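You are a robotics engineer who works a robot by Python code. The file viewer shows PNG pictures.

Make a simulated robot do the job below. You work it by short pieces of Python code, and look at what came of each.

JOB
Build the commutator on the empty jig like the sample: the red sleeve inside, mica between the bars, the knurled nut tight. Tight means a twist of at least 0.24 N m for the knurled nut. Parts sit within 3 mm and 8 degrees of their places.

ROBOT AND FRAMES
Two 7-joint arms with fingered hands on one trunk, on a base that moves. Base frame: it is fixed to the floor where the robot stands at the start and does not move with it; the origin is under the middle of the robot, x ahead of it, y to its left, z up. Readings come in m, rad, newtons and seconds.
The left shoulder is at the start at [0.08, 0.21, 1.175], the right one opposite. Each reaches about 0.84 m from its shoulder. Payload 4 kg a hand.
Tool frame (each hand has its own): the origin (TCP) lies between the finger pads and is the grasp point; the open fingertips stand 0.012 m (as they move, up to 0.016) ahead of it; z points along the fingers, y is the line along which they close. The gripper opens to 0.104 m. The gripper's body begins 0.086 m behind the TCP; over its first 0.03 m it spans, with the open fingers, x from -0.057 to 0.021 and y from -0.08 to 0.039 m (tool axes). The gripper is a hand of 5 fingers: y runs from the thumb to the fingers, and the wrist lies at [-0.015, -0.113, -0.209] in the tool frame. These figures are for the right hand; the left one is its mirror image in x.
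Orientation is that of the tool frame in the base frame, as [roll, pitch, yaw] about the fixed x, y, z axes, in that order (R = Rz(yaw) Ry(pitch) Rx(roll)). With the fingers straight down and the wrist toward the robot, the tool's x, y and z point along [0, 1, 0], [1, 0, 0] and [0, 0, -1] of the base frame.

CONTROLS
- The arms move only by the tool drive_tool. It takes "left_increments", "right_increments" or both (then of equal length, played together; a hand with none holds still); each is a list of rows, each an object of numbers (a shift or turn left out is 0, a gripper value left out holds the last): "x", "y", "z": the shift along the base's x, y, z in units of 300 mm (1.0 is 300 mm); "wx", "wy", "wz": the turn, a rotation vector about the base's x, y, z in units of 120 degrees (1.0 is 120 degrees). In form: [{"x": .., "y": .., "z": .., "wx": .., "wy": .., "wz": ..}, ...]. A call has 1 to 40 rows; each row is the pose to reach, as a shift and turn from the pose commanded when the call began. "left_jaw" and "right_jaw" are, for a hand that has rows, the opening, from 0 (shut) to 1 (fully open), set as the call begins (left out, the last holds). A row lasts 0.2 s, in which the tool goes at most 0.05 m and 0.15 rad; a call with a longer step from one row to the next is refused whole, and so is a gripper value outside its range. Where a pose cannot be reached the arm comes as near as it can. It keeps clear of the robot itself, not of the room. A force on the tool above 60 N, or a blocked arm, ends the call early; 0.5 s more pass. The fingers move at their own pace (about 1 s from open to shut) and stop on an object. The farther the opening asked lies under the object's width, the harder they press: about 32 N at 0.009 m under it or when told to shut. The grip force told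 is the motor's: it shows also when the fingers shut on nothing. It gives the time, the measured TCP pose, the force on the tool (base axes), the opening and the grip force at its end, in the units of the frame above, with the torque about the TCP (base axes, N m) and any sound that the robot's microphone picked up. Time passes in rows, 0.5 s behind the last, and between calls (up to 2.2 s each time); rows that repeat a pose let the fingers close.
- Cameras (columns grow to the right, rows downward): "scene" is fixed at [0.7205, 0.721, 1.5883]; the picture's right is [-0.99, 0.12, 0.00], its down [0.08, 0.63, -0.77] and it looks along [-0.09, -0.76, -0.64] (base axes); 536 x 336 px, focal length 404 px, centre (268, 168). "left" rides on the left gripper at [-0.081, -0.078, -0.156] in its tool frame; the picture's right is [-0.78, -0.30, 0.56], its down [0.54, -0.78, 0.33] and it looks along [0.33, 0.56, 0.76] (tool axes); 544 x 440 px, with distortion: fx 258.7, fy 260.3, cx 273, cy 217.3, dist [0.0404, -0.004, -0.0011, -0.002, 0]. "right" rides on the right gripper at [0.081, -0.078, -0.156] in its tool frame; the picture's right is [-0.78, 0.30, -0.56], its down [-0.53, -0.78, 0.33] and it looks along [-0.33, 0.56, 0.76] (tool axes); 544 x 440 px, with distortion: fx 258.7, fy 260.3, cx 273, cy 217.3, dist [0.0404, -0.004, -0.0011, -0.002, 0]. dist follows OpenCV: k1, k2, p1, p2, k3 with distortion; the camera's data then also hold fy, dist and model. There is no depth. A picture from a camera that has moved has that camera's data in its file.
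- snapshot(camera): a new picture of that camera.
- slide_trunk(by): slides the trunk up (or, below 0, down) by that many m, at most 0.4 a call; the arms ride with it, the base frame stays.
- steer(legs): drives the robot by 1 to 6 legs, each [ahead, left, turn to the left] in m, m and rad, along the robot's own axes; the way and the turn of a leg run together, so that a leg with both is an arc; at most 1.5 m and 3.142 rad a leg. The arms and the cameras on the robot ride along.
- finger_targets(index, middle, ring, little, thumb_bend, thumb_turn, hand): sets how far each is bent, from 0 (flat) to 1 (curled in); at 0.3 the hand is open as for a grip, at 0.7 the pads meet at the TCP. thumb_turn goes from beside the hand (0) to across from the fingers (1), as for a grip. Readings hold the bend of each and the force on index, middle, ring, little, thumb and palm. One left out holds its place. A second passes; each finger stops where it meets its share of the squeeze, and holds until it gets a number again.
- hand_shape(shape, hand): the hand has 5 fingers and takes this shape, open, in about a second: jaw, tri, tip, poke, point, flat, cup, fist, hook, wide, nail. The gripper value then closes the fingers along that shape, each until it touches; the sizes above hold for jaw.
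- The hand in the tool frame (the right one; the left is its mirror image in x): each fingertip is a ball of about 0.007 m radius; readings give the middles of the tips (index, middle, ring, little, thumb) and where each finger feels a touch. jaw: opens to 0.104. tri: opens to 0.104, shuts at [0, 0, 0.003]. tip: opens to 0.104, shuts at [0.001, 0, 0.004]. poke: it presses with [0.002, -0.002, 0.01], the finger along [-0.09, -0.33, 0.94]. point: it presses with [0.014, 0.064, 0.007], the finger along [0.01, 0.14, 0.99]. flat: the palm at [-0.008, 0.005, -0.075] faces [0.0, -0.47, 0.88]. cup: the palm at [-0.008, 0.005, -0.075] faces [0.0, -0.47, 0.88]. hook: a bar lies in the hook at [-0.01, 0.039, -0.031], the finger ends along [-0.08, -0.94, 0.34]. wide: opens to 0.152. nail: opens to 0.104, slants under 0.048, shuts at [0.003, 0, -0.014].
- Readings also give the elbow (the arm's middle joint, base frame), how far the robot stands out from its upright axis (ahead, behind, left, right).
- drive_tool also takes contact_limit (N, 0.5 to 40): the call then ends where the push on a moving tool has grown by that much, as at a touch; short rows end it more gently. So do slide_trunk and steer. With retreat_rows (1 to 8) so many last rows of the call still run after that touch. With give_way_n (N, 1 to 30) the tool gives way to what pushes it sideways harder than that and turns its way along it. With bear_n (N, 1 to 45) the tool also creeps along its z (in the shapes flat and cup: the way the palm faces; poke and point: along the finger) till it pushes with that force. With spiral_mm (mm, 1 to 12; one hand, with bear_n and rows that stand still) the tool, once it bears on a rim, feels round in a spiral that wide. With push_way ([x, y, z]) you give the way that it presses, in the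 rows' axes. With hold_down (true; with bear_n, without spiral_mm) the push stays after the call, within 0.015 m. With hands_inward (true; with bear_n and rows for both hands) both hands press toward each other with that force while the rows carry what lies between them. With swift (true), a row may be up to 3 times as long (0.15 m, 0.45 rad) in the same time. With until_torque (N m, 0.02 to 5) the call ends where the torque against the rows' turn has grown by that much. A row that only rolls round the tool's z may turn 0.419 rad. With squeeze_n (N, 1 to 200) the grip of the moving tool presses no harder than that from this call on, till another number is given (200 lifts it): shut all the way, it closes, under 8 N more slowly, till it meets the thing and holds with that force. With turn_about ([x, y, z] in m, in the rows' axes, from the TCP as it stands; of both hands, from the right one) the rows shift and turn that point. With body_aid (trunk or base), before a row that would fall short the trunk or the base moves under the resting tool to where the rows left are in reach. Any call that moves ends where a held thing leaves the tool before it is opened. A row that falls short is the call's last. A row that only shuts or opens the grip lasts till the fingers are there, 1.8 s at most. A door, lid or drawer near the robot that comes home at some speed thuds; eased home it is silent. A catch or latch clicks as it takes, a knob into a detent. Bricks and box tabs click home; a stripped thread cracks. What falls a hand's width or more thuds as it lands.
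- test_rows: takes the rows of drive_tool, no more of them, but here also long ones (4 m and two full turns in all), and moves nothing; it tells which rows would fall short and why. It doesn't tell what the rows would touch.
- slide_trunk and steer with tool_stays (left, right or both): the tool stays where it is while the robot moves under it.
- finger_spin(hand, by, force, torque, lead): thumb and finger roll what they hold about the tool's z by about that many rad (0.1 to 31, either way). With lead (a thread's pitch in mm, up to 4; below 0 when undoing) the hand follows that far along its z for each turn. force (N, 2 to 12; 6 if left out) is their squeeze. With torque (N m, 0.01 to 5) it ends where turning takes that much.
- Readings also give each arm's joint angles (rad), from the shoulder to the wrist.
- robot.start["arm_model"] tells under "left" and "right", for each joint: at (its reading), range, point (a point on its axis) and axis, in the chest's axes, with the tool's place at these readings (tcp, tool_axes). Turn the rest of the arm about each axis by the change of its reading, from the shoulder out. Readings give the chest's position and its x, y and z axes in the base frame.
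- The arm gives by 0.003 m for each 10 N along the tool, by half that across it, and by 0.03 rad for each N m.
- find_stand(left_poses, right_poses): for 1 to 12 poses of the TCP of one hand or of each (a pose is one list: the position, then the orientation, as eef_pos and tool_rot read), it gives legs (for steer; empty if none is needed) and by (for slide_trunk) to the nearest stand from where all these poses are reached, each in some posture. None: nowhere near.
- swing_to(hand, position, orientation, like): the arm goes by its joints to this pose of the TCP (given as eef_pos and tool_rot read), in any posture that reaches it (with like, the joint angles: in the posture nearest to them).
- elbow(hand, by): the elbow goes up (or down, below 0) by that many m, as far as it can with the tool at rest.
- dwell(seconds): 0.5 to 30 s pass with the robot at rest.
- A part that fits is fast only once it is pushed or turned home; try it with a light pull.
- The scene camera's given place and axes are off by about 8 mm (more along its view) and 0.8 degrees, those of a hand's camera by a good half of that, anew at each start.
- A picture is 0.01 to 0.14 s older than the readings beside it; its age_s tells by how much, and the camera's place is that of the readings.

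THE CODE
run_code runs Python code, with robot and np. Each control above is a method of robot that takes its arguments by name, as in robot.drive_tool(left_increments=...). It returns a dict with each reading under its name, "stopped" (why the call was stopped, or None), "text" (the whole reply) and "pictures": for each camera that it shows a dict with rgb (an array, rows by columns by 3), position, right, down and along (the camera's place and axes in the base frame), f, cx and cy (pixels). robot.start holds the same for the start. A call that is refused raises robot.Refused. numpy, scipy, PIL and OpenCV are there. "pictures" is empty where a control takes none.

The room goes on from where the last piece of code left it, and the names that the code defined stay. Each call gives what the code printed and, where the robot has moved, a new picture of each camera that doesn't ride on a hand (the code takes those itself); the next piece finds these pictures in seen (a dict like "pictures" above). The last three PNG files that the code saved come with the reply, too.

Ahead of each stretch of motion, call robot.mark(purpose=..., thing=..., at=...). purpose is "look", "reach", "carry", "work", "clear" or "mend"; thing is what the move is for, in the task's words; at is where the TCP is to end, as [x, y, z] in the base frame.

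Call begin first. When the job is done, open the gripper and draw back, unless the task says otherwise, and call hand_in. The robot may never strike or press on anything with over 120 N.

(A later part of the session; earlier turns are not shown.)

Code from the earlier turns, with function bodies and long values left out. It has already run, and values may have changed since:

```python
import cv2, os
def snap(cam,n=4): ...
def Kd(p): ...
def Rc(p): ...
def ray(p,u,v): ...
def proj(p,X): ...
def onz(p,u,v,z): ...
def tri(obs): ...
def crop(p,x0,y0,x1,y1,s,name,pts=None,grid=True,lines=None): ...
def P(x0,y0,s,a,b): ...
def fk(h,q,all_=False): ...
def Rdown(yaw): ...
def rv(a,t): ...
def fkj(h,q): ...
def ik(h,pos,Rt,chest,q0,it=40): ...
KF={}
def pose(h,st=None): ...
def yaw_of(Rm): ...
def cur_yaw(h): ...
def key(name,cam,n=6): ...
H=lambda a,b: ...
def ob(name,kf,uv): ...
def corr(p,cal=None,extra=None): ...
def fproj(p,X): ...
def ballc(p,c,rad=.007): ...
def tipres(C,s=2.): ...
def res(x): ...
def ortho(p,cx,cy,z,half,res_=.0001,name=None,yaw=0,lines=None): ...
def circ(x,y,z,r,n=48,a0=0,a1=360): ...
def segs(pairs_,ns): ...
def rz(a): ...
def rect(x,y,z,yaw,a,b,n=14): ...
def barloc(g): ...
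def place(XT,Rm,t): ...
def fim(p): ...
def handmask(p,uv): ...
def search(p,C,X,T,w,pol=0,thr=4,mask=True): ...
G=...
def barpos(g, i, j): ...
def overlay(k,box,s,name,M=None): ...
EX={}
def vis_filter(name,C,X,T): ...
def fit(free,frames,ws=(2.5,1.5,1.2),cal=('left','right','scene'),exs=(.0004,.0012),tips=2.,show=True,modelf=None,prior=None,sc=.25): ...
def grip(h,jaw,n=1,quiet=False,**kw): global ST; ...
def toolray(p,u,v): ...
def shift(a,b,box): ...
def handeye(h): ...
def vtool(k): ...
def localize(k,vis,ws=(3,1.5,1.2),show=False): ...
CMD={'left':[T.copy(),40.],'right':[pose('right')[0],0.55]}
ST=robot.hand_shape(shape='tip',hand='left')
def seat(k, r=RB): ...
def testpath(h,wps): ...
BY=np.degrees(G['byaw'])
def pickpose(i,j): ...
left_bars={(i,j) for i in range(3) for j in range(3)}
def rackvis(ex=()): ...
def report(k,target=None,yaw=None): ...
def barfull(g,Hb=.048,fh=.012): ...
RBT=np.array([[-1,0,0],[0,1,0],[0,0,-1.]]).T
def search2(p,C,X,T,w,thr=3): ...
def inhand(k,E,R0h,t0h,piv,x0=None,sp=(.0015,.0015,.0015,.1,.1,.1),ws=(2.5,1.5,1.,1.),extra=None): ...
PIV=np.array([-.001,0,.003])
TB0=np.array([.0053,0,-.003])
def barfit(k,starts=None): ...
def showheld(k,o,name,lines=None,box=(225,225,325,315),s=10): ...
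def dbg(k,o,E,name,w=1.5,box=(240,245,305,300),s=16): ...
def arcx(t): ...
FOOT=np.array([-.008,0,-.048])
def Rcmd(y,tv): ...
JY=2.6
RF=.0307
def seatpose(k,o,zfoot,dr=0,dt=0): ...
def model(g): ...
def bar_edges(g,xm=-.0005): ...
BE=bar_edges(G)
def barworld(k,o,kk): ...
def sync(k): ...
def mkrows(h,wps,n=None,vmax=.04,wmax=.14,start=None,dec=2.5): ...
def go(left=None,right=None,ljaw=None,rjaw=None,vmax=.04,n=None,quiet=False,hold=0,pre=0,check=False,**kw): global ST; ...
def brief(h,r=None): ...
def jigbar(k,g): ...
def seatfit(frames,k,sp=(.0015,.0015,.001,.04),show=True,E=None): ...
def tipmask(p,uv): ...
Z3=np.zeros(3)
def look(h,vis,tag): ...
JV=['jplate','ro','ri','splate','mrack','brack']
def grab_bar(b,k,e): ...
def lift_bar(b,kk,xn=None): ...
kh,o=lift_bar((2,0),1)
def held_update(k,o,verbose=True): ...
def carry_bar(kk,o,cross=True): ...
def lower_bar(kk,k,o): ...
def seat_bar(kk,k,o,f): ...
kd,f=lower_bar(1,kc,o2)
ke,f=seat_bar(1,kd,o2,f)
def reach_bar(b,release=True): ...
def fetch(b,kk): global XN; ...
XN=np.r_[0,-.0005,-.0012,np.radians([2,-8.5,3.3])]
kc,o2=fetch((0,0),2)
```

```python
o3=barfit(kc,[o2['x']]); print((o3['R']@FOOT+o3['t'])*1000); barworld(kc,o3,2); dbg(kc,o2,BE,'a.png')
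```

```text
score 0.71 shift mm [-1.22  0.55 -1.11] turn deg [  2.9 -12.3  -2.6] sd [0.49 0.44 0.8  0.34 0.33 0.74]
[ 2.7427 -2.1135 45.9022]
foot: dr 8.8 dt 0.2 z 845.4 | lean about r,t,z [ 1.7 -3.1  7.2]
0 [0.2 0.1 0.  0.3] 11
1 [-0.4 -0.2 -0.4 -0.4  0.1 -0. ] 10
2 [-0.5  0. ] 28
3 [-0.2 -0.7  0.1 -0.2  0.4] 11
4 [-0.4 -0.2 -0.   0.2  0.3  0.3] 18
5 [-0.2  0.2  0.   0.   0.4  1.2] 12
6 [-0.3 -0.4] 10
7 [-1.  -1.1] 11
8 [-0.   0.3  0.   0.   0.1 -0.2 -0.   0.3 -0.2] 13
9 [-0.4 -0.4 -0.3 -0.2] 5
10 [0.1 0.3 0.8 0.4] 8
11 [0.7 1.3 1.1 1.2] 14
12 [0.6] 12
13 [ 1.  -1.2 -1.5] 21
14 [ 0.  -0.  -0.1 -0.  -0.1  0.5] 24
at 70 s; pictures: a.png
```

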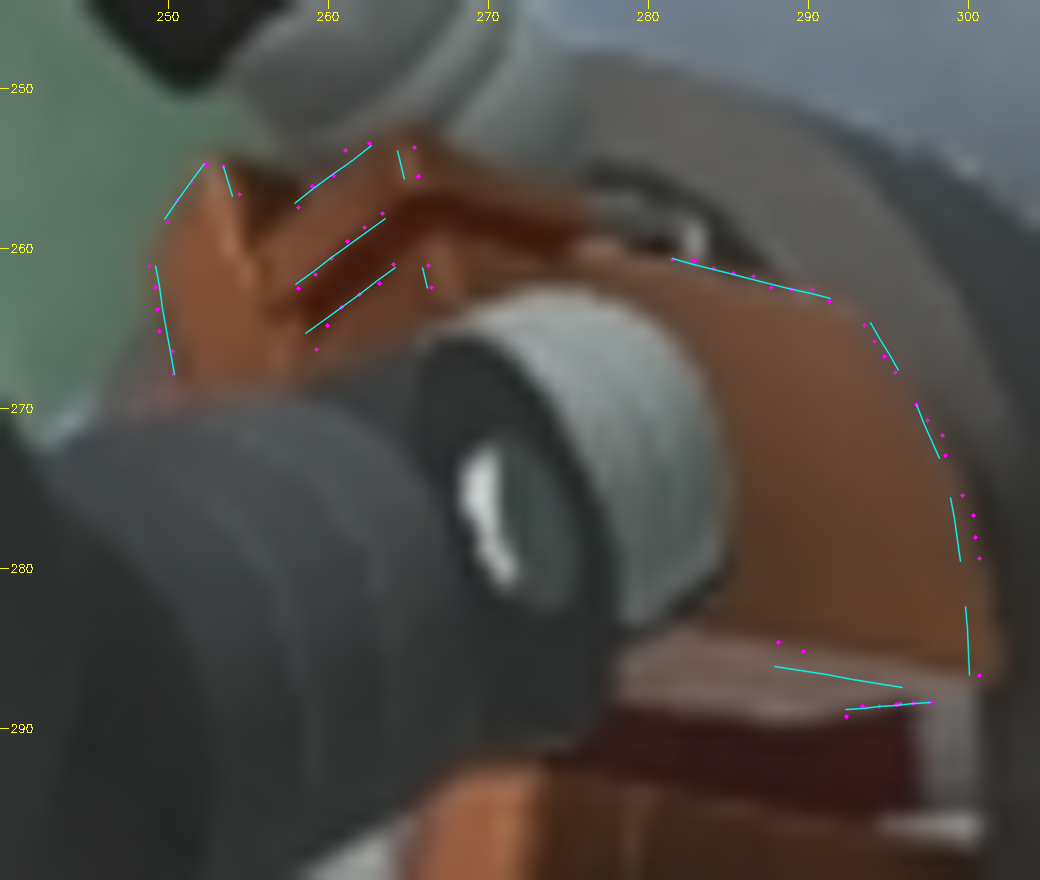

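```python
for k in ('B1c','B1d','B1e','h2','c3','h7',kc): print(k,KF[k]['tips'][[0,4]].ravel()*1000)
dbg(kc,o3,BE,'a.png')
```

```text
B1c [-2.2  8.6  4.3 -0.3 -9.4  1.2]
B1d [-2.2  8.6  4.3 -0.7 -9.7  2.8]
B1e [-2.2  8.6  4.3 -0.7 -9.7  2.8]
h2 [ -1.2   7.1   4.1  -0.7 -11.8   1.7]
c3 [ -1.2   7.1   4.1  -0.3 -11.9   1.6]
h7 [-3.2  9.5  3.2 -1.  -9.7  2.9]
c8 [ -3.2   9.5   3.2  -3.3 -10.2   2.1]
0 [-0.1 -0.3 -0.3  0. ] 12
1 [ 0.5 -0.  -0.1  0.2  0.  -0.2] 9
2 [-1.1 -1. ] 29
3 [ 0.2  0.   0.1 -0.1  0.1] 12
4 [ 0.   0.   0.1  0.2  0.1 -0. ] 18
5 [ 0.   0.2  0.  -0.1  0.1  0.6] 13
6 [0.1 0. ] 10
7 [0.] 10
8 [ 0.4 -0.1  0.1  0.3  0.4  0.1 -0.   0.2  0.2] 13
9 [-0.5 -0.5 -0.3 -0.2] 5
10 [-0.3 -0.2 -0.3 -0.1] 7
11 [ 0.  -0.1  0.2  0.1] 15
12 [0.4 0.3 0.1 0.8] 16
13 [ 0.3  0.2 -0.2 -0.  -0.  -0.1] 19
14 [-0.7 -1.   0.4  0.3  0.2] 25
at 70 s; pictures: a.png
```

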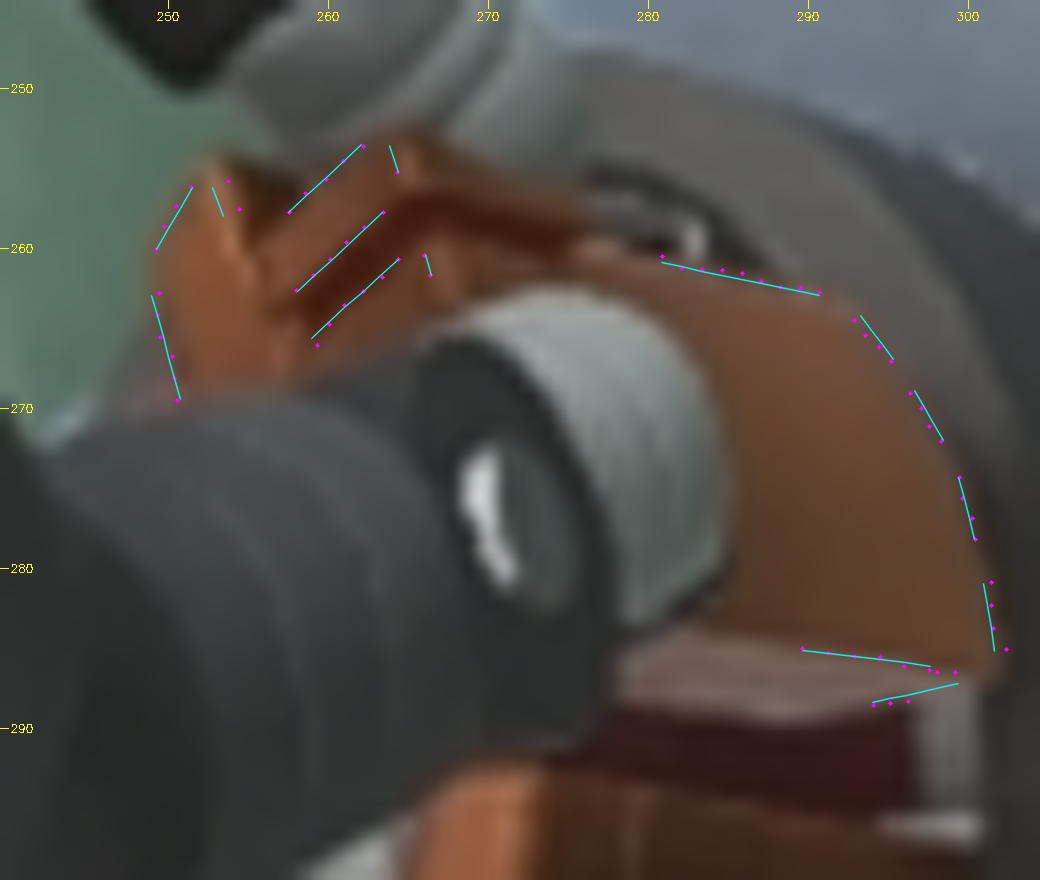

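```python
def held_update(k,o,verbose=True):
    x0=o['x']
    ex=lambda Rh,th:np.r_[(th-o['t'])/.0012,cv2.Rodrigues(Rh@o['R'].T)[0][:,0]/np.radians([2.,4.,5.])]
    c=[inhand(k,BE,RBT,TB0,PIV,x0+np.r_[dx,0,0,0,d,z],extra=ex,ws=(2,1.2,1)) for d in (0,-.04) for z,dx in ((0,0),(-.06,-.0005),(-.12,-.001),(.05,0))]
    b=max(c,key=lambda q:q['score'])
    if verbose: print('score %.2f'%b['score'],'turn',np.round(np.degrees(b['x'][3:]),1),'foot',np.round((b['R']@FOOT+b['t'])*1000,1),'tips',KF[k]['tips'][[0,4]].ravel()*1000)
    return b
def finish(kk,kc,o):
    kd,f=lower_bar(kk,kc,o); print('tips',KF[kd]['tips'][[0,4]].ravel()*1000)
    if f[2]>.834 or np.abs(KF[kd]['tips'][[0,4]]-KF[kc]['tips'][[0,4]]).max()>.0015:
        showheld(kd,o,'a.png',box=(210,200,350,340),s=7); raise RuntimeError('look')
    ke,f=seat_bar(kk,kd,o,f); showheld(ke,o,'c.png',box=(210,200,350,340),s=6)
    if f[2]>.8243: raise RuntimeError('not down')
    return ke
ke=finish(2,kc,o3)
```

```text
d9 vision TCP [ 0.7238 -0.0651  0.8752] yaw 79.55 tz [-0.1961  0.0839] minus aim [0.3 0.1 0.4] minus reading [1.8 0.6 0.6] 
foot: dr 0.9 dt 0.2 z 830.8 | lean about r,t,z [ 0.1 -0.4 -0.1]
tips [ -3.2   9.5   3.2  -3.3 -10.2   2.1]
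l t 72.7 p [ 0.7219 -0.0652  0.8671] yaw 79.6 F [0.0, 1.1, 0.1] op 0.0073 ff [15.3, 0.0, 0.0, 0.0, 15.6, 0.0] q [-0.4  1.6 -2.1  0.8  1.7 -1.9  2.5] stop stopped in row 6 (left hand): the force on the tool changed by as much as was asked; the c
   > left_touch: [[-0.0033, 0.0048, 0.0026], -, -, -, [-0.0032, -0.0053, 0.0029]]
   reading - aim (mm) [-1.   0.2  3.1]
foot: dr 0.8 dt -0.2 z 822.4 | lean about r,t,z [ 0.1 -0.3 -0.1]
at 73 s; pictures: scene, c.png
```

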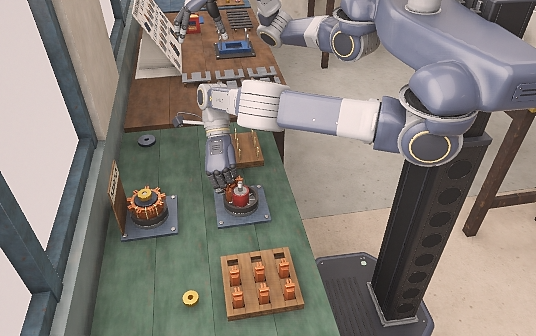

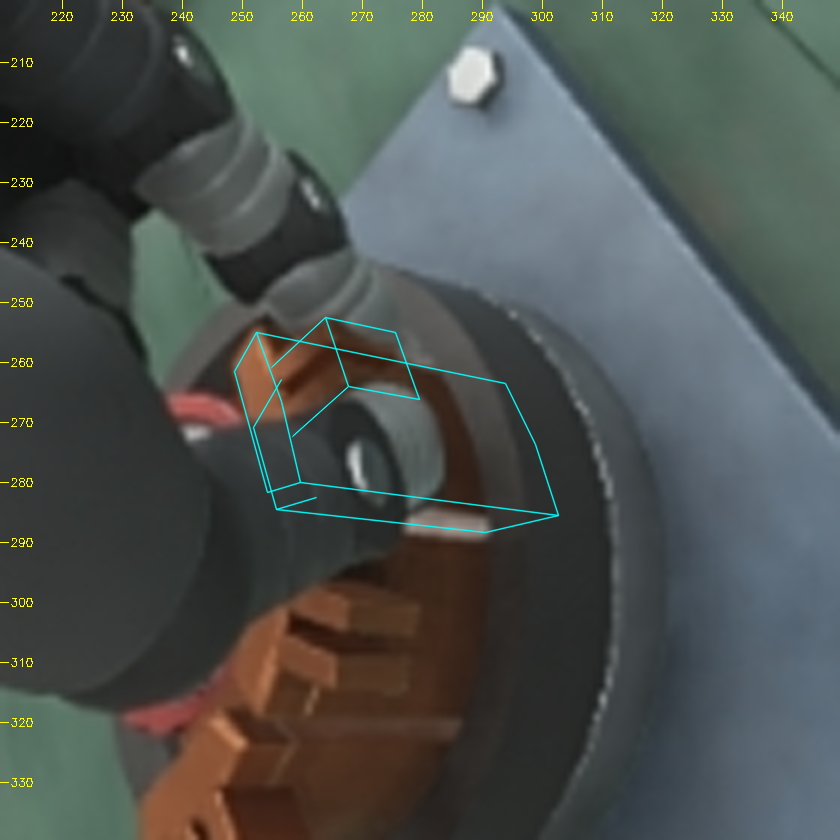

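```python
on=dict(x=XN); dR=cv2.Rodrigues(XN[3:].copy())[0]; on['R']=dR@RBT; on['t']=PIV+dR@(TB0-PIV)+XN[:3]
def tp(h,w):
    rows=mkrows(h,w)
    while len(rows)>40: rows=rows[len(rows)%2+1::2] if len(rows)%2==0 else rows[::2]
    return [l[:330] for l in robot.test_rows(**{h+'_increments':rows})['text'].split('\n') if 'fingertips' not in l]
for oo in (on,o3):
  for kk in (3,-5,-6):
    print(kk,tp('left',[(CMD['left'][0]+[0,0,.06],CMD['left'][1],Z3),(pickpose(1,1)+[0,0,.06],BY,Z3),seatpose(kk,oo,.9,dr=.009),seatpose(kk,oo,.822)]))
```

```text
3 ["left hand would fall short: row 7 (row 7: the arm would meet the robot's body; short by 0.032 m and 0.175 rad; another posture of the arm reaches the last pose; with body_aid the robot looks for a place from which the rows are in reach)"]
-5 ["left hand would fall short: row 7, 20, 21, 22, 23, 24, 25, 26 (row 7: the arm would meet the robot's body; short by 0.022 m and 0.14 rad; another posture of the arm reaches the last pose; with body_aid the robot looks for a place from which the rows are in reach)"]
-6 ["left hand would fall short: row 7, 19, 20, 21, 22, 23, 24 (row 7: the arm would meet the robot's body; short by 0.03 m and 0.175 rad; another posture of the arm reaches the last pose; with body_aid the robot looks for a place from which the rows are in reach)"]
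3 ["left hand would fall short: row 7 (row 7: the arm would meet the robot's body; short by 0.024 m and 0.14 rad; another posture of the arm reaches the last pose; with body_aid the robot looks for a place from which the rows are in reach)"]
-5 ["left hand would fall short: row 6, 19, 20, 21, 22, 23, 24, 25, 26 (row 6: the arm would meet the robot's body; short by 0.007 m and 0.035 rad; another posture of the arm reaches the last pose; with body_aid the robot looks for a place from which the rows are in reach)"]
-6 ["left hand would fall short: row 6, 19, 20, 21, 22, 23 (row 6: the arm would meet the robot's body; short by 0.009 m and 0.052 rad; another posture of the arm reaches the last pose; with body_aid the robot looks for a place from which the rows are in reach)"]
at 73 s; pictures: scene
```

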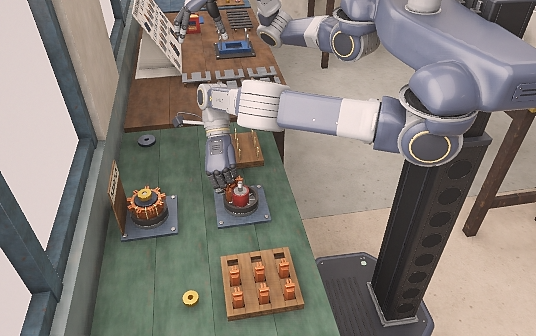

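```python
def reachw(b):
    pp=pickpose(*b); c=CMD['left']; st=c[0]; d=pp-st; y0=c[1]
    return [(c[0]+[0,0,.02],c[1],c[2],.014),(c[0]+[0,0,.045]+d*[.03,.03,0],y0+(BY-y0)*.04,c[2]*.7),(np.r_[(st+d*.4)[:2],.928],y0+(BY-y0)*.5,Z3),(np.r_[(st+d*.93)[:2],.897],BY+(y0-BY)*.02,Z3),(pp+[0,0,.016],BY,Z3),(pp,BY,Z3,.012)]
for b in sorted(left_bars): print(b,len(mkrows('left',reachw(b))),tp('left',reachw(b)))
print(ST['left_elbow'],ST['chest position'],ST['trunk travel left (down, up)'])
```

```text
(0, 1) 18 ["left hand would fall short: row 13 (row 13: the arm would meet the robot's body; short by 0.018 m and 0.07 rad; another posture of the arm reaches the last pose; with body_aid the robot looks for a place from which the rows are in reach)"]
(0, 2) 18 ["left hand would fall short: row 11 (row 11: the arm would meet the robot's body; short by 0.021 m and 0.087 rad; another posture of the arm reaches the last pose; with body_aid the robot looks for a place from which the rows are in reach)"]
(1, 1) 18 ['every row is in reach']
(1, 2) 18 ["left hand would fall short: row 11 (row 11: the arm would meet the robot's body; short by 0.021 m and 0.105 rad; another posture of the arm reaches the last pose; with body_aid the robot looks for a place from which the rows are in reach)"]
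(2, 1) 18 ['every row is in reach']
(2, 2) 18 ["left hand would fall short: row 11 (row 11: the arm would meet the robot's body; short by 0.018 m and 0.087 rad; another posture of the arm reaches the last pose; with body_aid the robot looks for a place from which the rows are in reach)"]
[0.6272, 0.0719, 1.1883] [0.2725, -0.0395, 1.1794] [-0.554, 0.286]
at 73 s; pictures: scene
```

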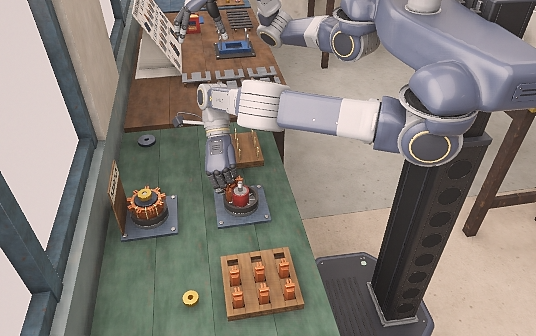

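```python
def sim(h,q,chest,path):
    out=[]
    for (p0,y0,t0),(p1,y1,t1) in zip(path[:-1],path[1:]):
        n=int(max(np.linalg.norm(p1-p0)/.03,abs(y1-y0)/8))+1; worst=0; dmin=9
        for s in np.linspace(0,1,n+1)[1:]:
            q,e,er=ik(h,p0+(p1-p0)*s,Rcmd(y0+(y1-y0)*s-.55,t0+(t1-t0)*s),chest,q); worst=max(worst,e+er*.1)
            P_=fkj(h,q)[3]; dmin=min(dmin,np.linalg.norm(P_[5]-P_[1]))
        out.append((round(worst*1000,1),round(dmin,3),np.round(q,1).tolist()))
    return out
q=np.array(ST['left_joint angles'])
for up in (0,.06,.1,.14):
    ch=np.array(ST['chest position'])+[0,0,up]
    print('up',up)
    for kk in (3,-5,-4):
        o_=sim('left',q,ch,[tuple(CMD['left']),(pickpose(0,1)+[0,0,.05],BY,Z3),seatpose(kk,on,.9,dr=.009),seatpose(kk,on,.822)])
        print(kk,o_[0][:2],o_[1][:2],o_[2])
```

```text
up 0
3 (np.float64(0.2), np.float64(0.157)) (np.float64(0.2), np.float64(0.163)) (np.float64(0.0), np.float64(0.544), [-0.4, 1.6, -2.5, 0.7, 2.4, -1.8, 3.0])
-5 (np.float64(0.2), np.float64(0.157)) (np.float64(0.2), np.float64(0.162)) (np.float64(0.0), np.float64(0.51), [0.1, 1.4, -1.8, 0.9, 2.1, -1.8, -2.6])
-4 (np.float64(0.2), np.float64(0.157)) (np.float64(0.2), np.float64(0.161)) (np.float64(0.0), np.float64(0.434), [0.4, 1.4, -1.8, 1.3, 2.2, -1.4, -1.9])
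up 0.06
3 (np.float64(0.2), np.float64(0.19)) (np.float64(0.1), np.float64(0.194)) (np.float64(0.0), np.float64(0.554), [-0.4, 1.5, -2.4, 0.6, 2.3, -1.8, 2.9])
-5 (np.float64(0.2), np.float64(0.19)) (np.float64(0.0), np.float64(0.194)) (np.float64(0.0), np.float64(0.52), [-0.1, 1.5, -2.1, 0.8, -0.8, 1.6, 0.4])
-4 (np.float64(0.2), np.float64(0.19)) (np.float64(0.0), np.float64(0.193)) (np.float64(0.0), np.float64(0.446), [0.3, 1.5, -2.2, 1.2, -0.6, 1.1, 0.9])
up 0.1
3 (np.float64(0.1), np.float64(0.219)) (np.float64(0.1), np.float64(0.222)) (np.float64(0.1), np.float64(0.564), [-0.4, 1.3, -2.3, 0.4, 2.2, -1.8, 2.9])
-5 (np.float64(0.1), np.float64(0.219)) (np.float64(0.0), np.float64(0.222)) (np.float64(0.0), np.float64(0.53), [-0.1, 1.4, -2.2, 0.7, -0.7, 1.6, 0.3])
-4 (np.float64(0.1), np.float64(0.219)) (np.float64(0.0), np.float64(0.221)) (np.float64(0.0), np.float64(0.458), [0.2, 1.5, -2.3, 1.1, -0.5, 1.1, 0.8])
up 0.14
3 (np.float64(0.2), np.float64(0.251)) (np.float64(2.1), np.float64(0.253)) (np.float64(0.1), np.float64(0.576), [-0.5, 1.1, -1.7, 0.2, 1.5, -1.8, 2.8])
-5 (np.float64(0.2), np.float64(0.251)) (np.float64(0.0), np.float64(0.253)) (np.float64(0.0), np.float64(0.544), [-0.2, 1.3, -2.3, 0.6, -0.7, 1.6, 0.3])
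-4 (np.float64(0.2), np.float64(0.251)) (np.float64(0.0), np.float64(0.252)) (np.float64(0.0), np.float64(0.473), [0.1, 1.4, -2.3, 1.0, -0.5, 1.1, 0.8])
at 73 s; pictures: none, as the robot has not moved
```

```python
robot.mark(purpose='clear',thing='bar',at=(CMD['left'][0]+[0,0,.07]).round(4).tolist())
grip('left',.24,n=1,quiet=True)
z0=ST['chest position'][2]
ST=robot.slide_trunk(by=.07); brief('left'); print(ST['chest position'],z0)
CMD['left'][0]=CMD['left'][0]+[0,0,.07]; CMD['right'][0]=pose('right')[0]
k=look('left',JV+['stud'],'v'); report(k)
ls=[]
for kk in (0,1,2):
    Rh,th=seatfit([k],kk); ls+=[fproj(corr(KF[k],extra=EX[k]),l@Rh.T+th) for l in barfull(G)[:1]+barfull(G)[6:7]]
crop(KF[k],230,220,400,390,6,'a.png',lines=ls)
def reachw(b):
    pp=pickpose(*b); c=CMD['left']; st=c[0]; d=pp-st; y0=c[1]
    w=[] if st[2]>.91 else [(c[0]+[0,0,.02],c[1],c[2],.014),(c[0]+[0,0,.045]+d*[.03,.03,0],y0+(BY-y0)*.04,c[2]*.7)]
    return w+[(np.r_[(st+d*.4)[:2],.925],y0+(BY-y0)*.5,Z3),(np.r_[(st+d*.93)[:2],.893],BY+(y0-BY)*.02,Z3),(pp+[0,0,.016],BY,Z3),(pp,BY,Z3,.012)]
for b in sorted(left_bars): print(b,len(mkrows('left',reachw(b))),tp('left',reachw(b)))
for kk in (3,-5,-4): print(kk,tp('left',[(pickpose(2,1)+[0,0,.04],BY,Z3),seatpose(kk,on,.9,dr=.009),seatpose(kk,on,.822)]))
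```

```text
l t 75.7 p [ 0.7229 -0.0644  0.9365] yaw 79.5 F [-0.6, -0.8, 0.3] op 0.0262 ff [0.0, 0.0, 0.1, 0.0, 0.0, 0.1] q [-0.4  1.6 -2.1  0.8  1.7 -1.9  2.5] stop 
[0.273, -0.0395, 1.2499] 1.1794
v11 vision TCP [ 0.7228 -0.0653  0.9353] yaw 79.56 tz [-0.1979  0.084 ] minus aim [-0.8  0.4 -1. ] minus reading [-0.1 -0.9 -1.2] 
seat 0 top: dr -0.4 dt 0.2 dz 0.3 turn -0.5 n 26
seat 1 top: dr 0.2 dt -0.2 dz 0.3 turn -2.0 n 25
seat 2 top: dr -0.3 dt -0.1 dz -0.1 turn -1.0 n 28
(0, 1) 16 ['every row is in reach']
(0, 2) 16 ['every row is in reach']
(1, 1) 16 ['every row is in reach']
(1, 2) 16 ['every row is in reach']
(2, 1) 16 ['every row is in reach']
(2, 2) 16 ['every row is in reach']
3 ['every row is in reach']
-5 ['left hand would fall short: row 18, 19, 20, 21, 22, 23, 24 (row 18: joint 3, 7 at its end (1 is at the shoulder); short by 0.003 m and 0.977 rad; another posture of the arm reaches the last pose; with body_aid the robot looks for a place from which the rows are in reach)']
-4 ["left hand would fall short: row 9 (row 9: the arm would meet the robot's body; short by 0.005 m and 0.14 rad; another posture of the arm reaches the last pose; with body_aid the robot looks for a place from which the rows are in reach)"]
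at 76 s; pictures: scene, a.png
```

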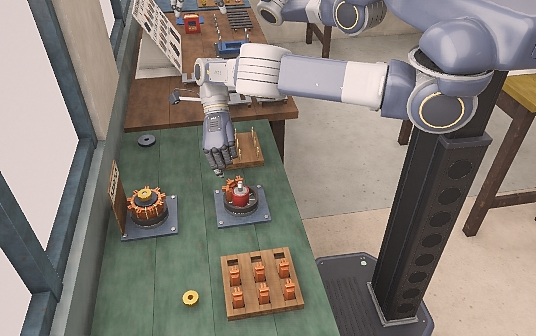

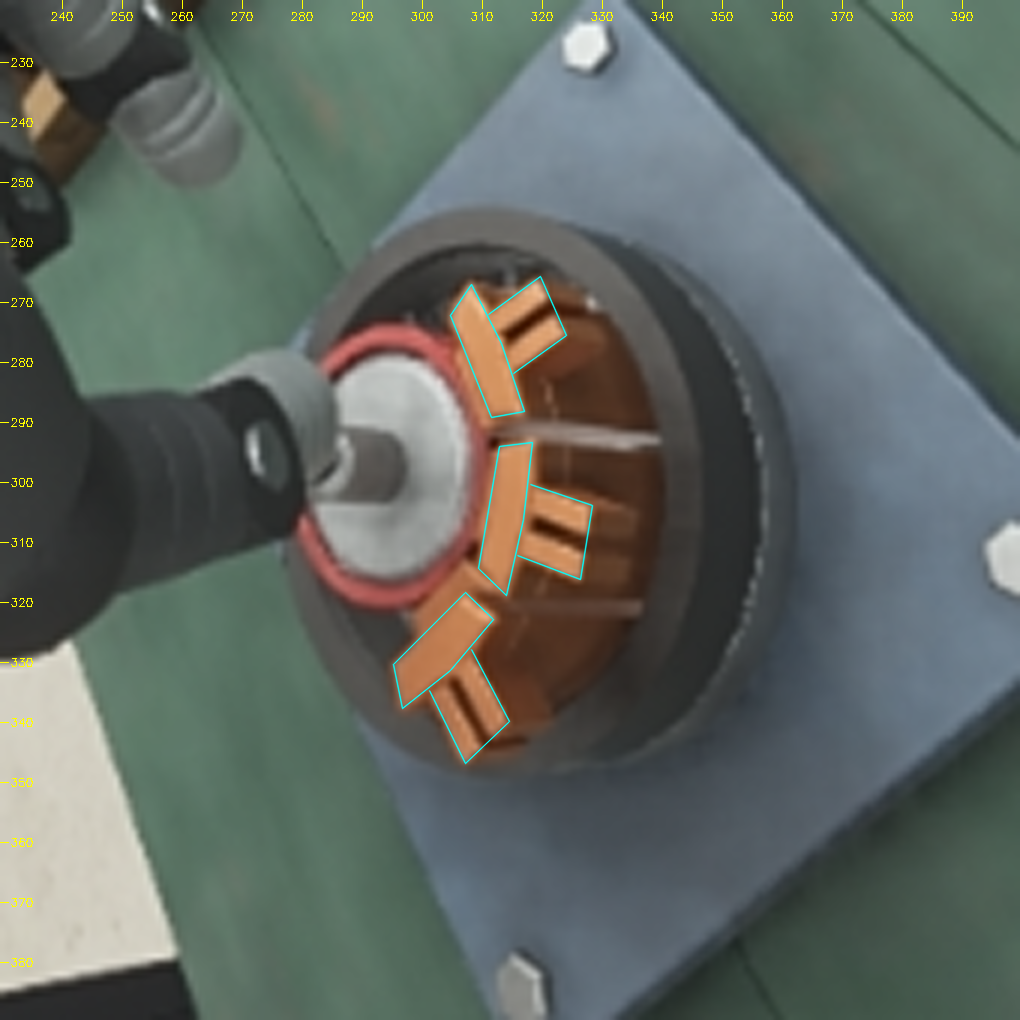

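```python
def reach_bar(b):
    pp=pickpose(*b); robot.mark(purpose='reach',thing='bar',at=pp.round(4).tolist())
    go(left=reachw(b),ljaw=.24,pre=2 if ST['left_opening']<.015 else 0,vmax=.04,check=True,quiet=True)
    k=look('left',rackvis([b]),'p'); T,_=report(k,pp)
    X,Tn,_=model(G)['bar%d%d'%b]; C=corr(KF[k],extra=EX[k]); ok,n,q=search(KF[k],C,X[:30],Tn[:30],1.5,1,mask=False)
    good=(np.abs(((fproj(C,X[:30])-q)*n).sum(1))[ok]<.8).sum(); print('bar edge hits',good)
    if good<10: raise RuntimeError('bar not seen in place')
    return k,T-pp
kc,o2=fetch((2,1),3); dbg(kc,o2,BE,'c.png')
```

```text
p12 vision TCP [0.7123 0.1806 0.8543] yaw 2.72 tz [ 0.0007 -0.0035] minus aim [-2.3  1.   0.8] minus reading [-0.3  0.4  0.6] minus target [-2.3  1.   0.8]
bar edge hits 24
l t 81.9 p [0.7145 0.1787 0.853 ] yaw 2.7 F [-0.26, 0.09, 0.32] op 0.0073 ff [7.4, 0.0, 0.0, 0.0, 7.4, 0.0] q [ 0.9  1.5 -2.3  1.9  0.3 -0.9  1.7] stop 
   > left_touch: [[-0.0007, 0.0041, 0.0039], -, -, -, [0.0008, -0.0056, 0.0036]]
   reading - aim (mm) [-2.  -0.2  0.1]
l t 83.7 p [0.7151 0.1441 0.9237] yaw 17.8 F [-0.9, -1.1, -1.4] op 0.0072 ff [16.4, 0.0, 0.1, 0.1, 16.4, 0.0] q [ 0.6  1.6 -2.1  2.   0.7 -1.4  1.9] stop 
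   > left_touch: [[-0.001, 0.0046, 0.0028], -, -, -, [-0.0017, -0.0045, 0.0021]]
   reading - aim (mm) [-2.1  0.2 -1.3]
score 0.80 shift mm [ 0.25  0.17 -1.12] turn deg [ 4.  -9.   1.1] sd [0.51 0.43 0.8  0.3  0.31 0.64]
foot [ 6.8249 -2.647  45.5014]
l t 88.4 p [ 0.7211 -0.0317  0.8906] yaw 123.2 F [0.5, -0.6, -0.7] op 0.0072 ff [16.3, 0.1, 0.0, 0.1, 16.1, 0.0] q [-0.3  1.4 -2.   0.5  1.9 -1.9  3. ] stop 
   > left_touch: [[-0.0012, 0.0051, 0.0029], -, -, -, [-0.0008, -0.005, 0.0019]]
c14 vision TCP [ 0.7226 -0.0311  0.8915] yaw 123.23 tz [-0.1689 -0.0204] minus aim [-0.5  1.   0.5] minus reading [1.5 0.6 0.9] 
score 0.68 turn [  4.2 -10.3   3.2] foot [ 6.1 -2.6 45.4] tips [ -0.8   8.6   3.9   0.4 -10.2   2. ]
foot: dr 7.0 dt 1.5 z 847.4 | lean about r,t,z [-0.  -1.4 -2.3]
0 [-0.7 -0.2 -0.2 -0.1] 18
1 [ 0.2  0.  -0.1  0.3  0.2 -0. ] 16
2 [-1.4 -0.7] 14
3 [ 0.3 -0.1 -0.2 -0.8  0.1] 16
4 [-0.1  0.  -0.1 -0.1 -0.1  0. ] 20
5 [-0.1 -0.   0.   0.  -0.1  0.6] 17
6 [0.1 0.1] 13
7 [-1.5] 4
8 [ 1.1  1.1  0.6  0.3  0.2 -0.   0.2  0.2] 16
9 [-0.1 -0.3 -0.1 -0.1] 11
10 [-0.1 -0.2  0.1 -0.2] 15
11 [ 1.1  0.1 -0.1  0.4] 15
12 [0.2 0.4 0.9 0.9] 9
13 [1.2 0.  0.4 0.7] 17
14 [ 0.1  0.1  0.   0.  -0.1 -0.1] 32
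at 88 s; pictures: scene, a.png, b.png, c.png
```

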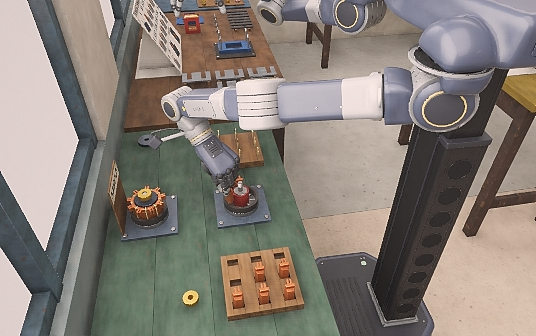

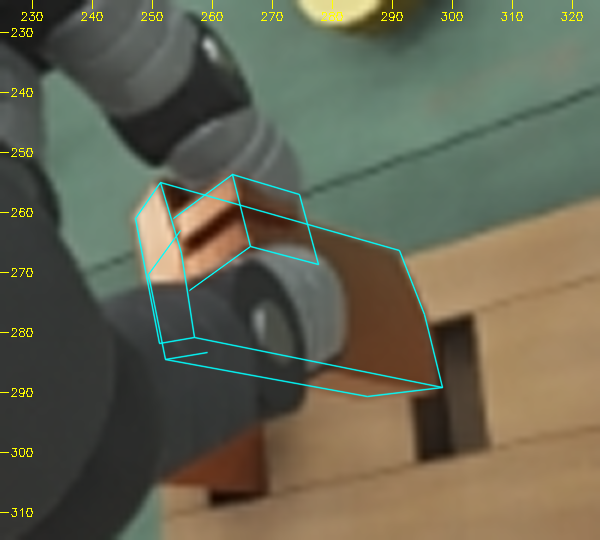

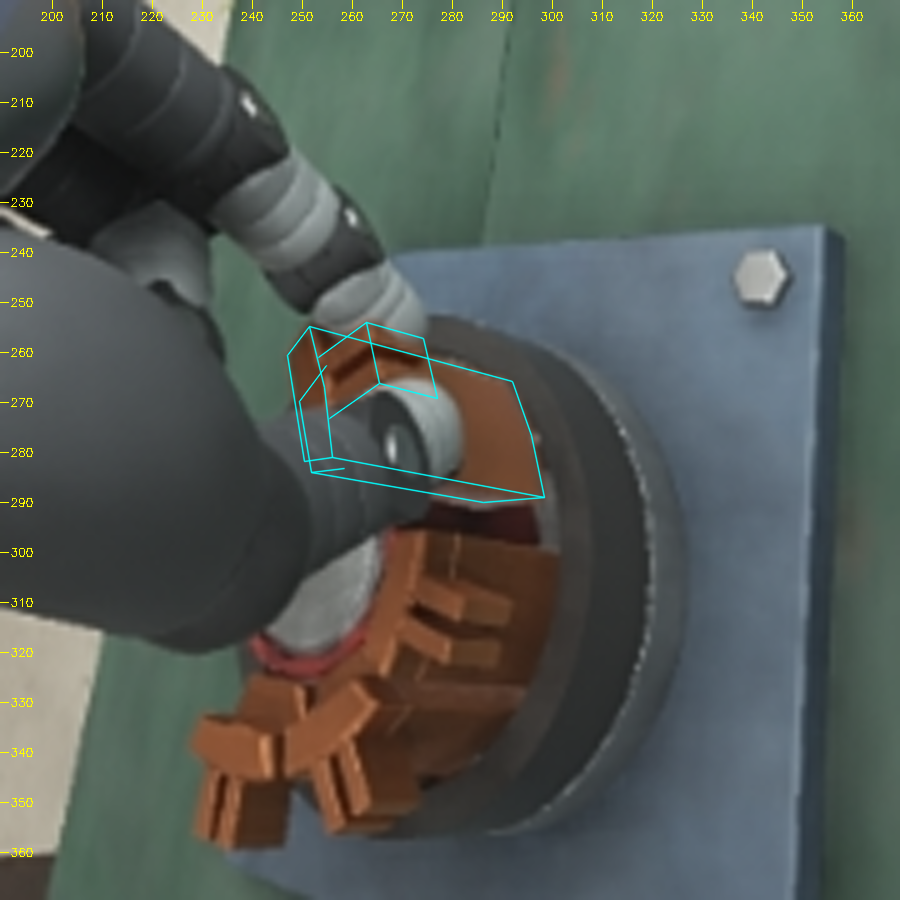

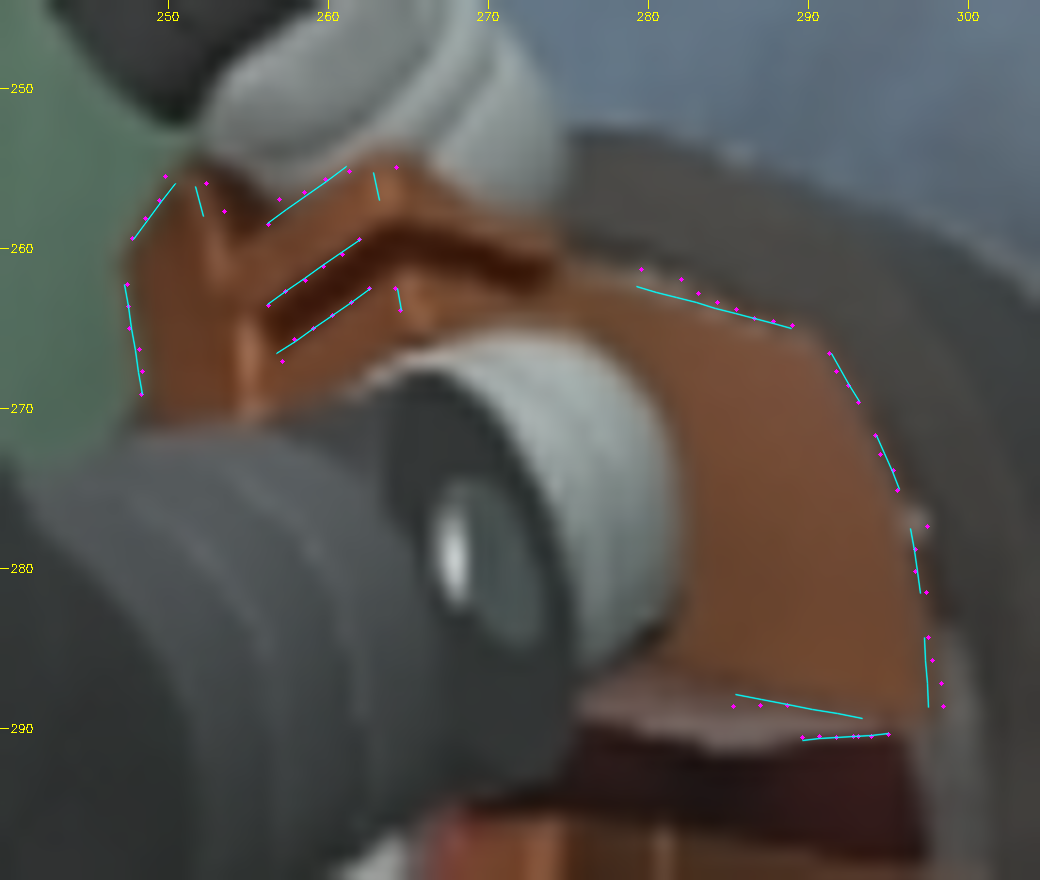

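```python
def mkheld(x):
    dR=cv2.Rodrigues(np.array(x[3:],float))[0]; t,Rm=handeye('left'); C=dict(KF['L2']); C['position']=t; C['_Rn']=Rm; C['along']=Rm[:,2]
    return dict(x=np.array(x),R=dR@RBT,t=PIV+dR@(TB0-PIV)+x[:3],C=C,score=1)
x=o2['x'].copy(); x[5]=np.radians(2.); o4=mkheld(x); print((o4['R']@FOOT+o4['t'])*1000)
tx=tp('left',[seatpose(3,o4,.8425,dr=.001),seatpose(3,o4,.82)]); print(tx)
assert tx[0].startswith('every')
ke=finish(3,kc,o4)
```

```text
[ 6.0724 -2.7934 45.4122]
['every row is in reach']
d15 vision TCP [ 0.7188 -0.0343  0.8743] yaw 123.93 tz [-0.1888 -0.0331] minus aim [0.4 0.6 0.1] minus reading [ 0.6  0.2 -1.3] 
foot: dr 1.1 dt 0.5 z 830.6 | lean about r,t,z [ 0.2 -0.2 -0.3]
tips [ -0.8   8.6   3.9   0.4 -10.2   2. ]
l t 91.6 p [ 0.717  -0.0356  0.8678] yaw 124.0 F [-1.0, -1.0, 0.8] op 0.0072 ff [16.6, 0.0, 0.1, 0.1, 16.7, 0.0] q [-0.4  1.3 -2.   0.4  1.9 -1.9  2.9] stop stopped in row 6 (left hand): the force on the tool changed by as much as was asked; the c
   > left_touch: [[-0.0015, 0.004, 0.0032], -, -, -, [-0.0013, -0.0056, 0.0019]]
   reading - aim (mm) [-1.1  0.1  4.2]
foot: dr -0.2 dt 0.1 z 822.3 | lean about r,t,z [ 0.2 -0.2 -0.3]
at 92 s; pictures: scene, c.png
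```

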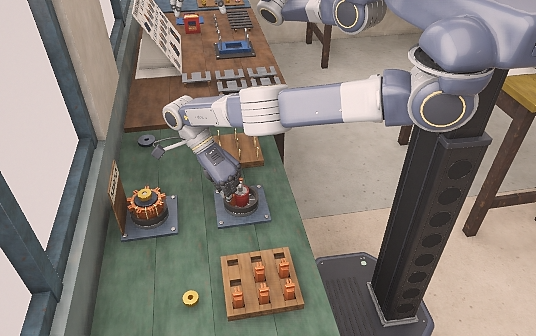

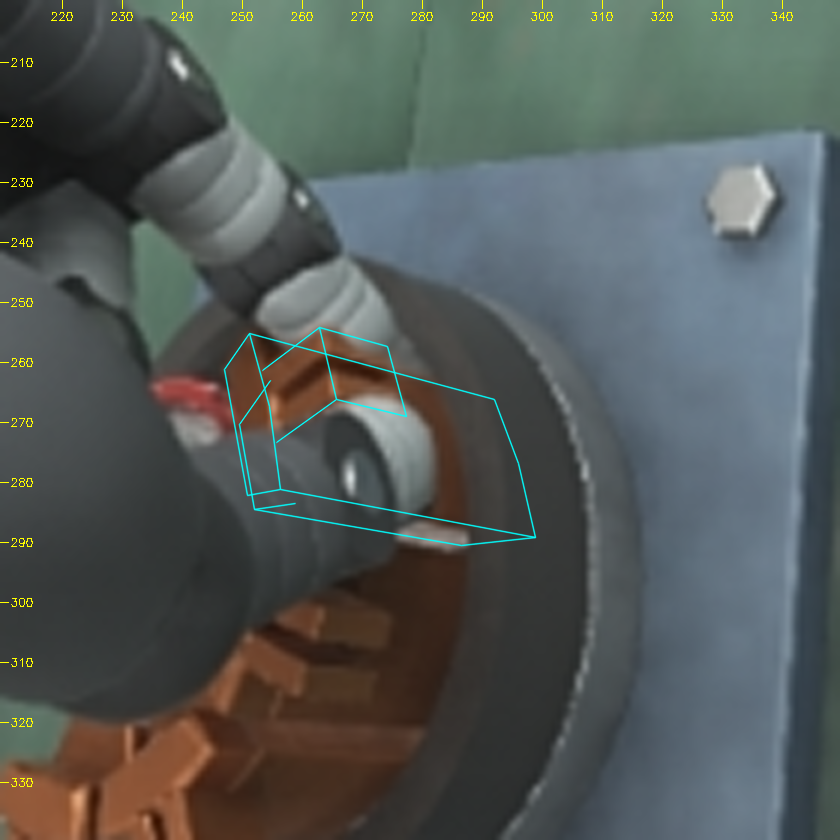

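```python
k,e=reach_bar((2,2)); brief('left'); print(ST['left_elbow'])
def carryw(kk,o,c=None):
    c=c or CMD['left']; hv=seatpose(kk,o,.847,dr=.006); up=seatpose(kk,o,.888,dr=.009); d=up[0]-c[0]
    return [(np.r_[(c[0]+d*.45)[:2],.95],c[1]+(up[1]-c[1])*.45,up[2]),(np.r_[(c[0]+d*.9)[:2],.948],c[1]+(up[1]-c[1])*.93,up[2]),(up[0]+[0,0,-.008],up[1],up[2]),hv+(.018,)]
def liftw(kk,xn):
    pp=CMD['left'][0]; s,y=seat(kk)
    return [(pp+[0,0,.016],BY,Z3,.01),(np.r_[pp[0]*.7+s[0]*.3,pp[1]-.035,.925],BY+np.clip(40*kk,-12,12),-xn[3:])]
for kk in (-5,-4,-3):
    w=liftw(kk,XN); w+=carryw(kk,on,w[-1]); print(kk,len(mkrows('left',w)),tp('left',w+[seatpose(kk,on,.82)]))
```

```text
p17 vision TCP [0.7105 0.2353 0.8544] yaw 2.62 tz [-0.0018 -0.0015] minus aim [-1.7  0.7  0.8] minus reading [-1.   1.4  0.3] minus target [-1.7  0.7  0.8]
bar edge hits 22
l t 98.4 p [0.7115 0.2339 0.8541] yaw 2.6 F [0.1, 0.1, -0.4] op 0.0247 ff [0.0, 0.1, 0.0, 0.0, 0.0, 0.0] q [ 1.1  1.5 -2.3  1.9  0.3 -0.7  1.6] stop 
[0.4704, 0.4475, 1.2472]
-5 36 ['every row is in reach']
-4 29 ['every row is in reach']
-3 21 ['every row is in reach']
at 98 s; pictures: scene
```

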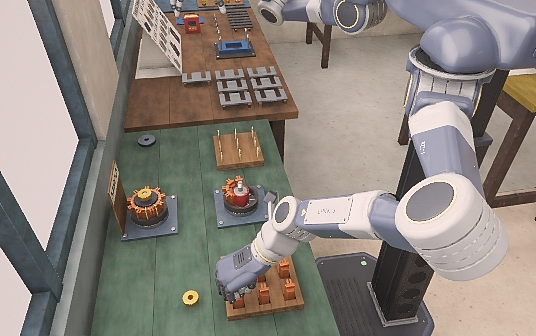

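```python
def fetch2(b,kk,k,e):
    grab_bar(b,k,e); kh,o=lift_bar(b,kk); showheld(kh,o,'a.png',s=6)
    if o['score']<.55: raise RuntimeError('poor fit')
    kc,o2=carry_bar(kk,o); showheld(kc,o2,'b.png',box=(190,170,370,370),s=5); dbg(kc,o2,BE,'c.png')
    return kc,o2
kc,o2=fetch2((2,2),-5,k,e)
```

```text
l t 100.9 p [0.7125 0.2337 0.8532] yaw 2.6 F [-0.11, 0.09, -0.07] op 0.0058 ff [16.4, 0.0, 0.0, 0.0, 16.4, 0.0] q [ 1.1  1.5 -2.3  1.9  0.3 -0.7  1.6] stop 
   > left_touch: [[-0.001, 0.0072, 0.004], -, -, -, [-0.0009, -0.0038, 0.0034]]
   reading - aim (mm) [-1.  -0.3  0.3]
l t 102.6 p [0.7063 0.1994 0.9251] yaw -6.3 F [0.5, 0.0, -1.0] op 0.0058 ff [16.5, 0.0, 0.0, 0.0, 16.3, 0.1] q [ 1.   1.7 -2.2  2.1  0.4 -0.9  1.6] stop 
   > left_touch: [[-0.0014, 0.0058, 0.0039], -, -, -, [0.0001, -0.0033, 0.0033]]
   reading - aim (mm) [-1.3  0.4  0.1]
score 0.57 shift mm [ 1.59 -0.43 -1.49] turn deg [-1.7 -7.3  0.5] sd [0.58 0.5  0.92 0.33 0.32 0.79]
foot [ 9.4042  0.916  44.9754]
l t 111.0 p [ 0.6935 -0.0095  0.8912] yaw -196.8 F [0.0, -0.2, -1.0] op 0.0059 ff [16.4, 0.0, 0.1, 0.0, 16.4, 0.0] q [ 0.1  1.4 -1.8  1.   2.  -1.7 -2.6] stop 
   > left_touch: [[-0.001, 0.0056, 0.0027], -, -, -, [-0.0003, -0.004, 0.0034]]
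c19 vision TCP [ 0.6951 -0.009   0.8918] yaw 163.07 tz [-0.0106 -0.1204] minus aim [-0.3  0.5  1.4] minus reading [1.6 0.5 0.6] 
score 0.71 turn [ 1.3 -8.6 -0.5] foot [ 7.5 -0.6 44.3] tips [-0.2  8.7  4.5 -2.  -9.2  3.7]
foot: dr 8.8 dt -0.8 z 848.8 | lean about r,t,z [-2.7 -1.8  1.1]
0 [-0.6 -0.6 -0.2 -0.3] 12
1 [ 0.  -0.   0.1  0.  -0.1 -0.3] 11
2 [0.6 0.4] 16
3 [ 0.1  0.  -1.   0.1 -0. ] 27
4 [-0.2 -0.1 -0.1 -0.1 -0.1  0. ] 16
5 [-0.2 -0.1 -0.1 -0.1 -0.1 -0.8] 12
6 [-0.5 -1. ] 11
7 [-0.5] 12
8 [ 0.1  0.2  0.1 -0.2 -0.1  0.2  0.7  0.8  0.3] 14
9 [ 0.2  0.1  0.2 -0.3] 10
10 [-0.2 -0.1 -0.1 -0.3] 15
11 [-0.2 -0.2  0.1  0. ] 22
12 [0.3 0.3 0.2 0.8] 22
13 [-0.2 -0.   0.2] 10
14 [ 0.1  0.1  0.2 -0.   0.3  0.2] 21
at 111 s; pictures: scene, a.png, b.png, c.png
```

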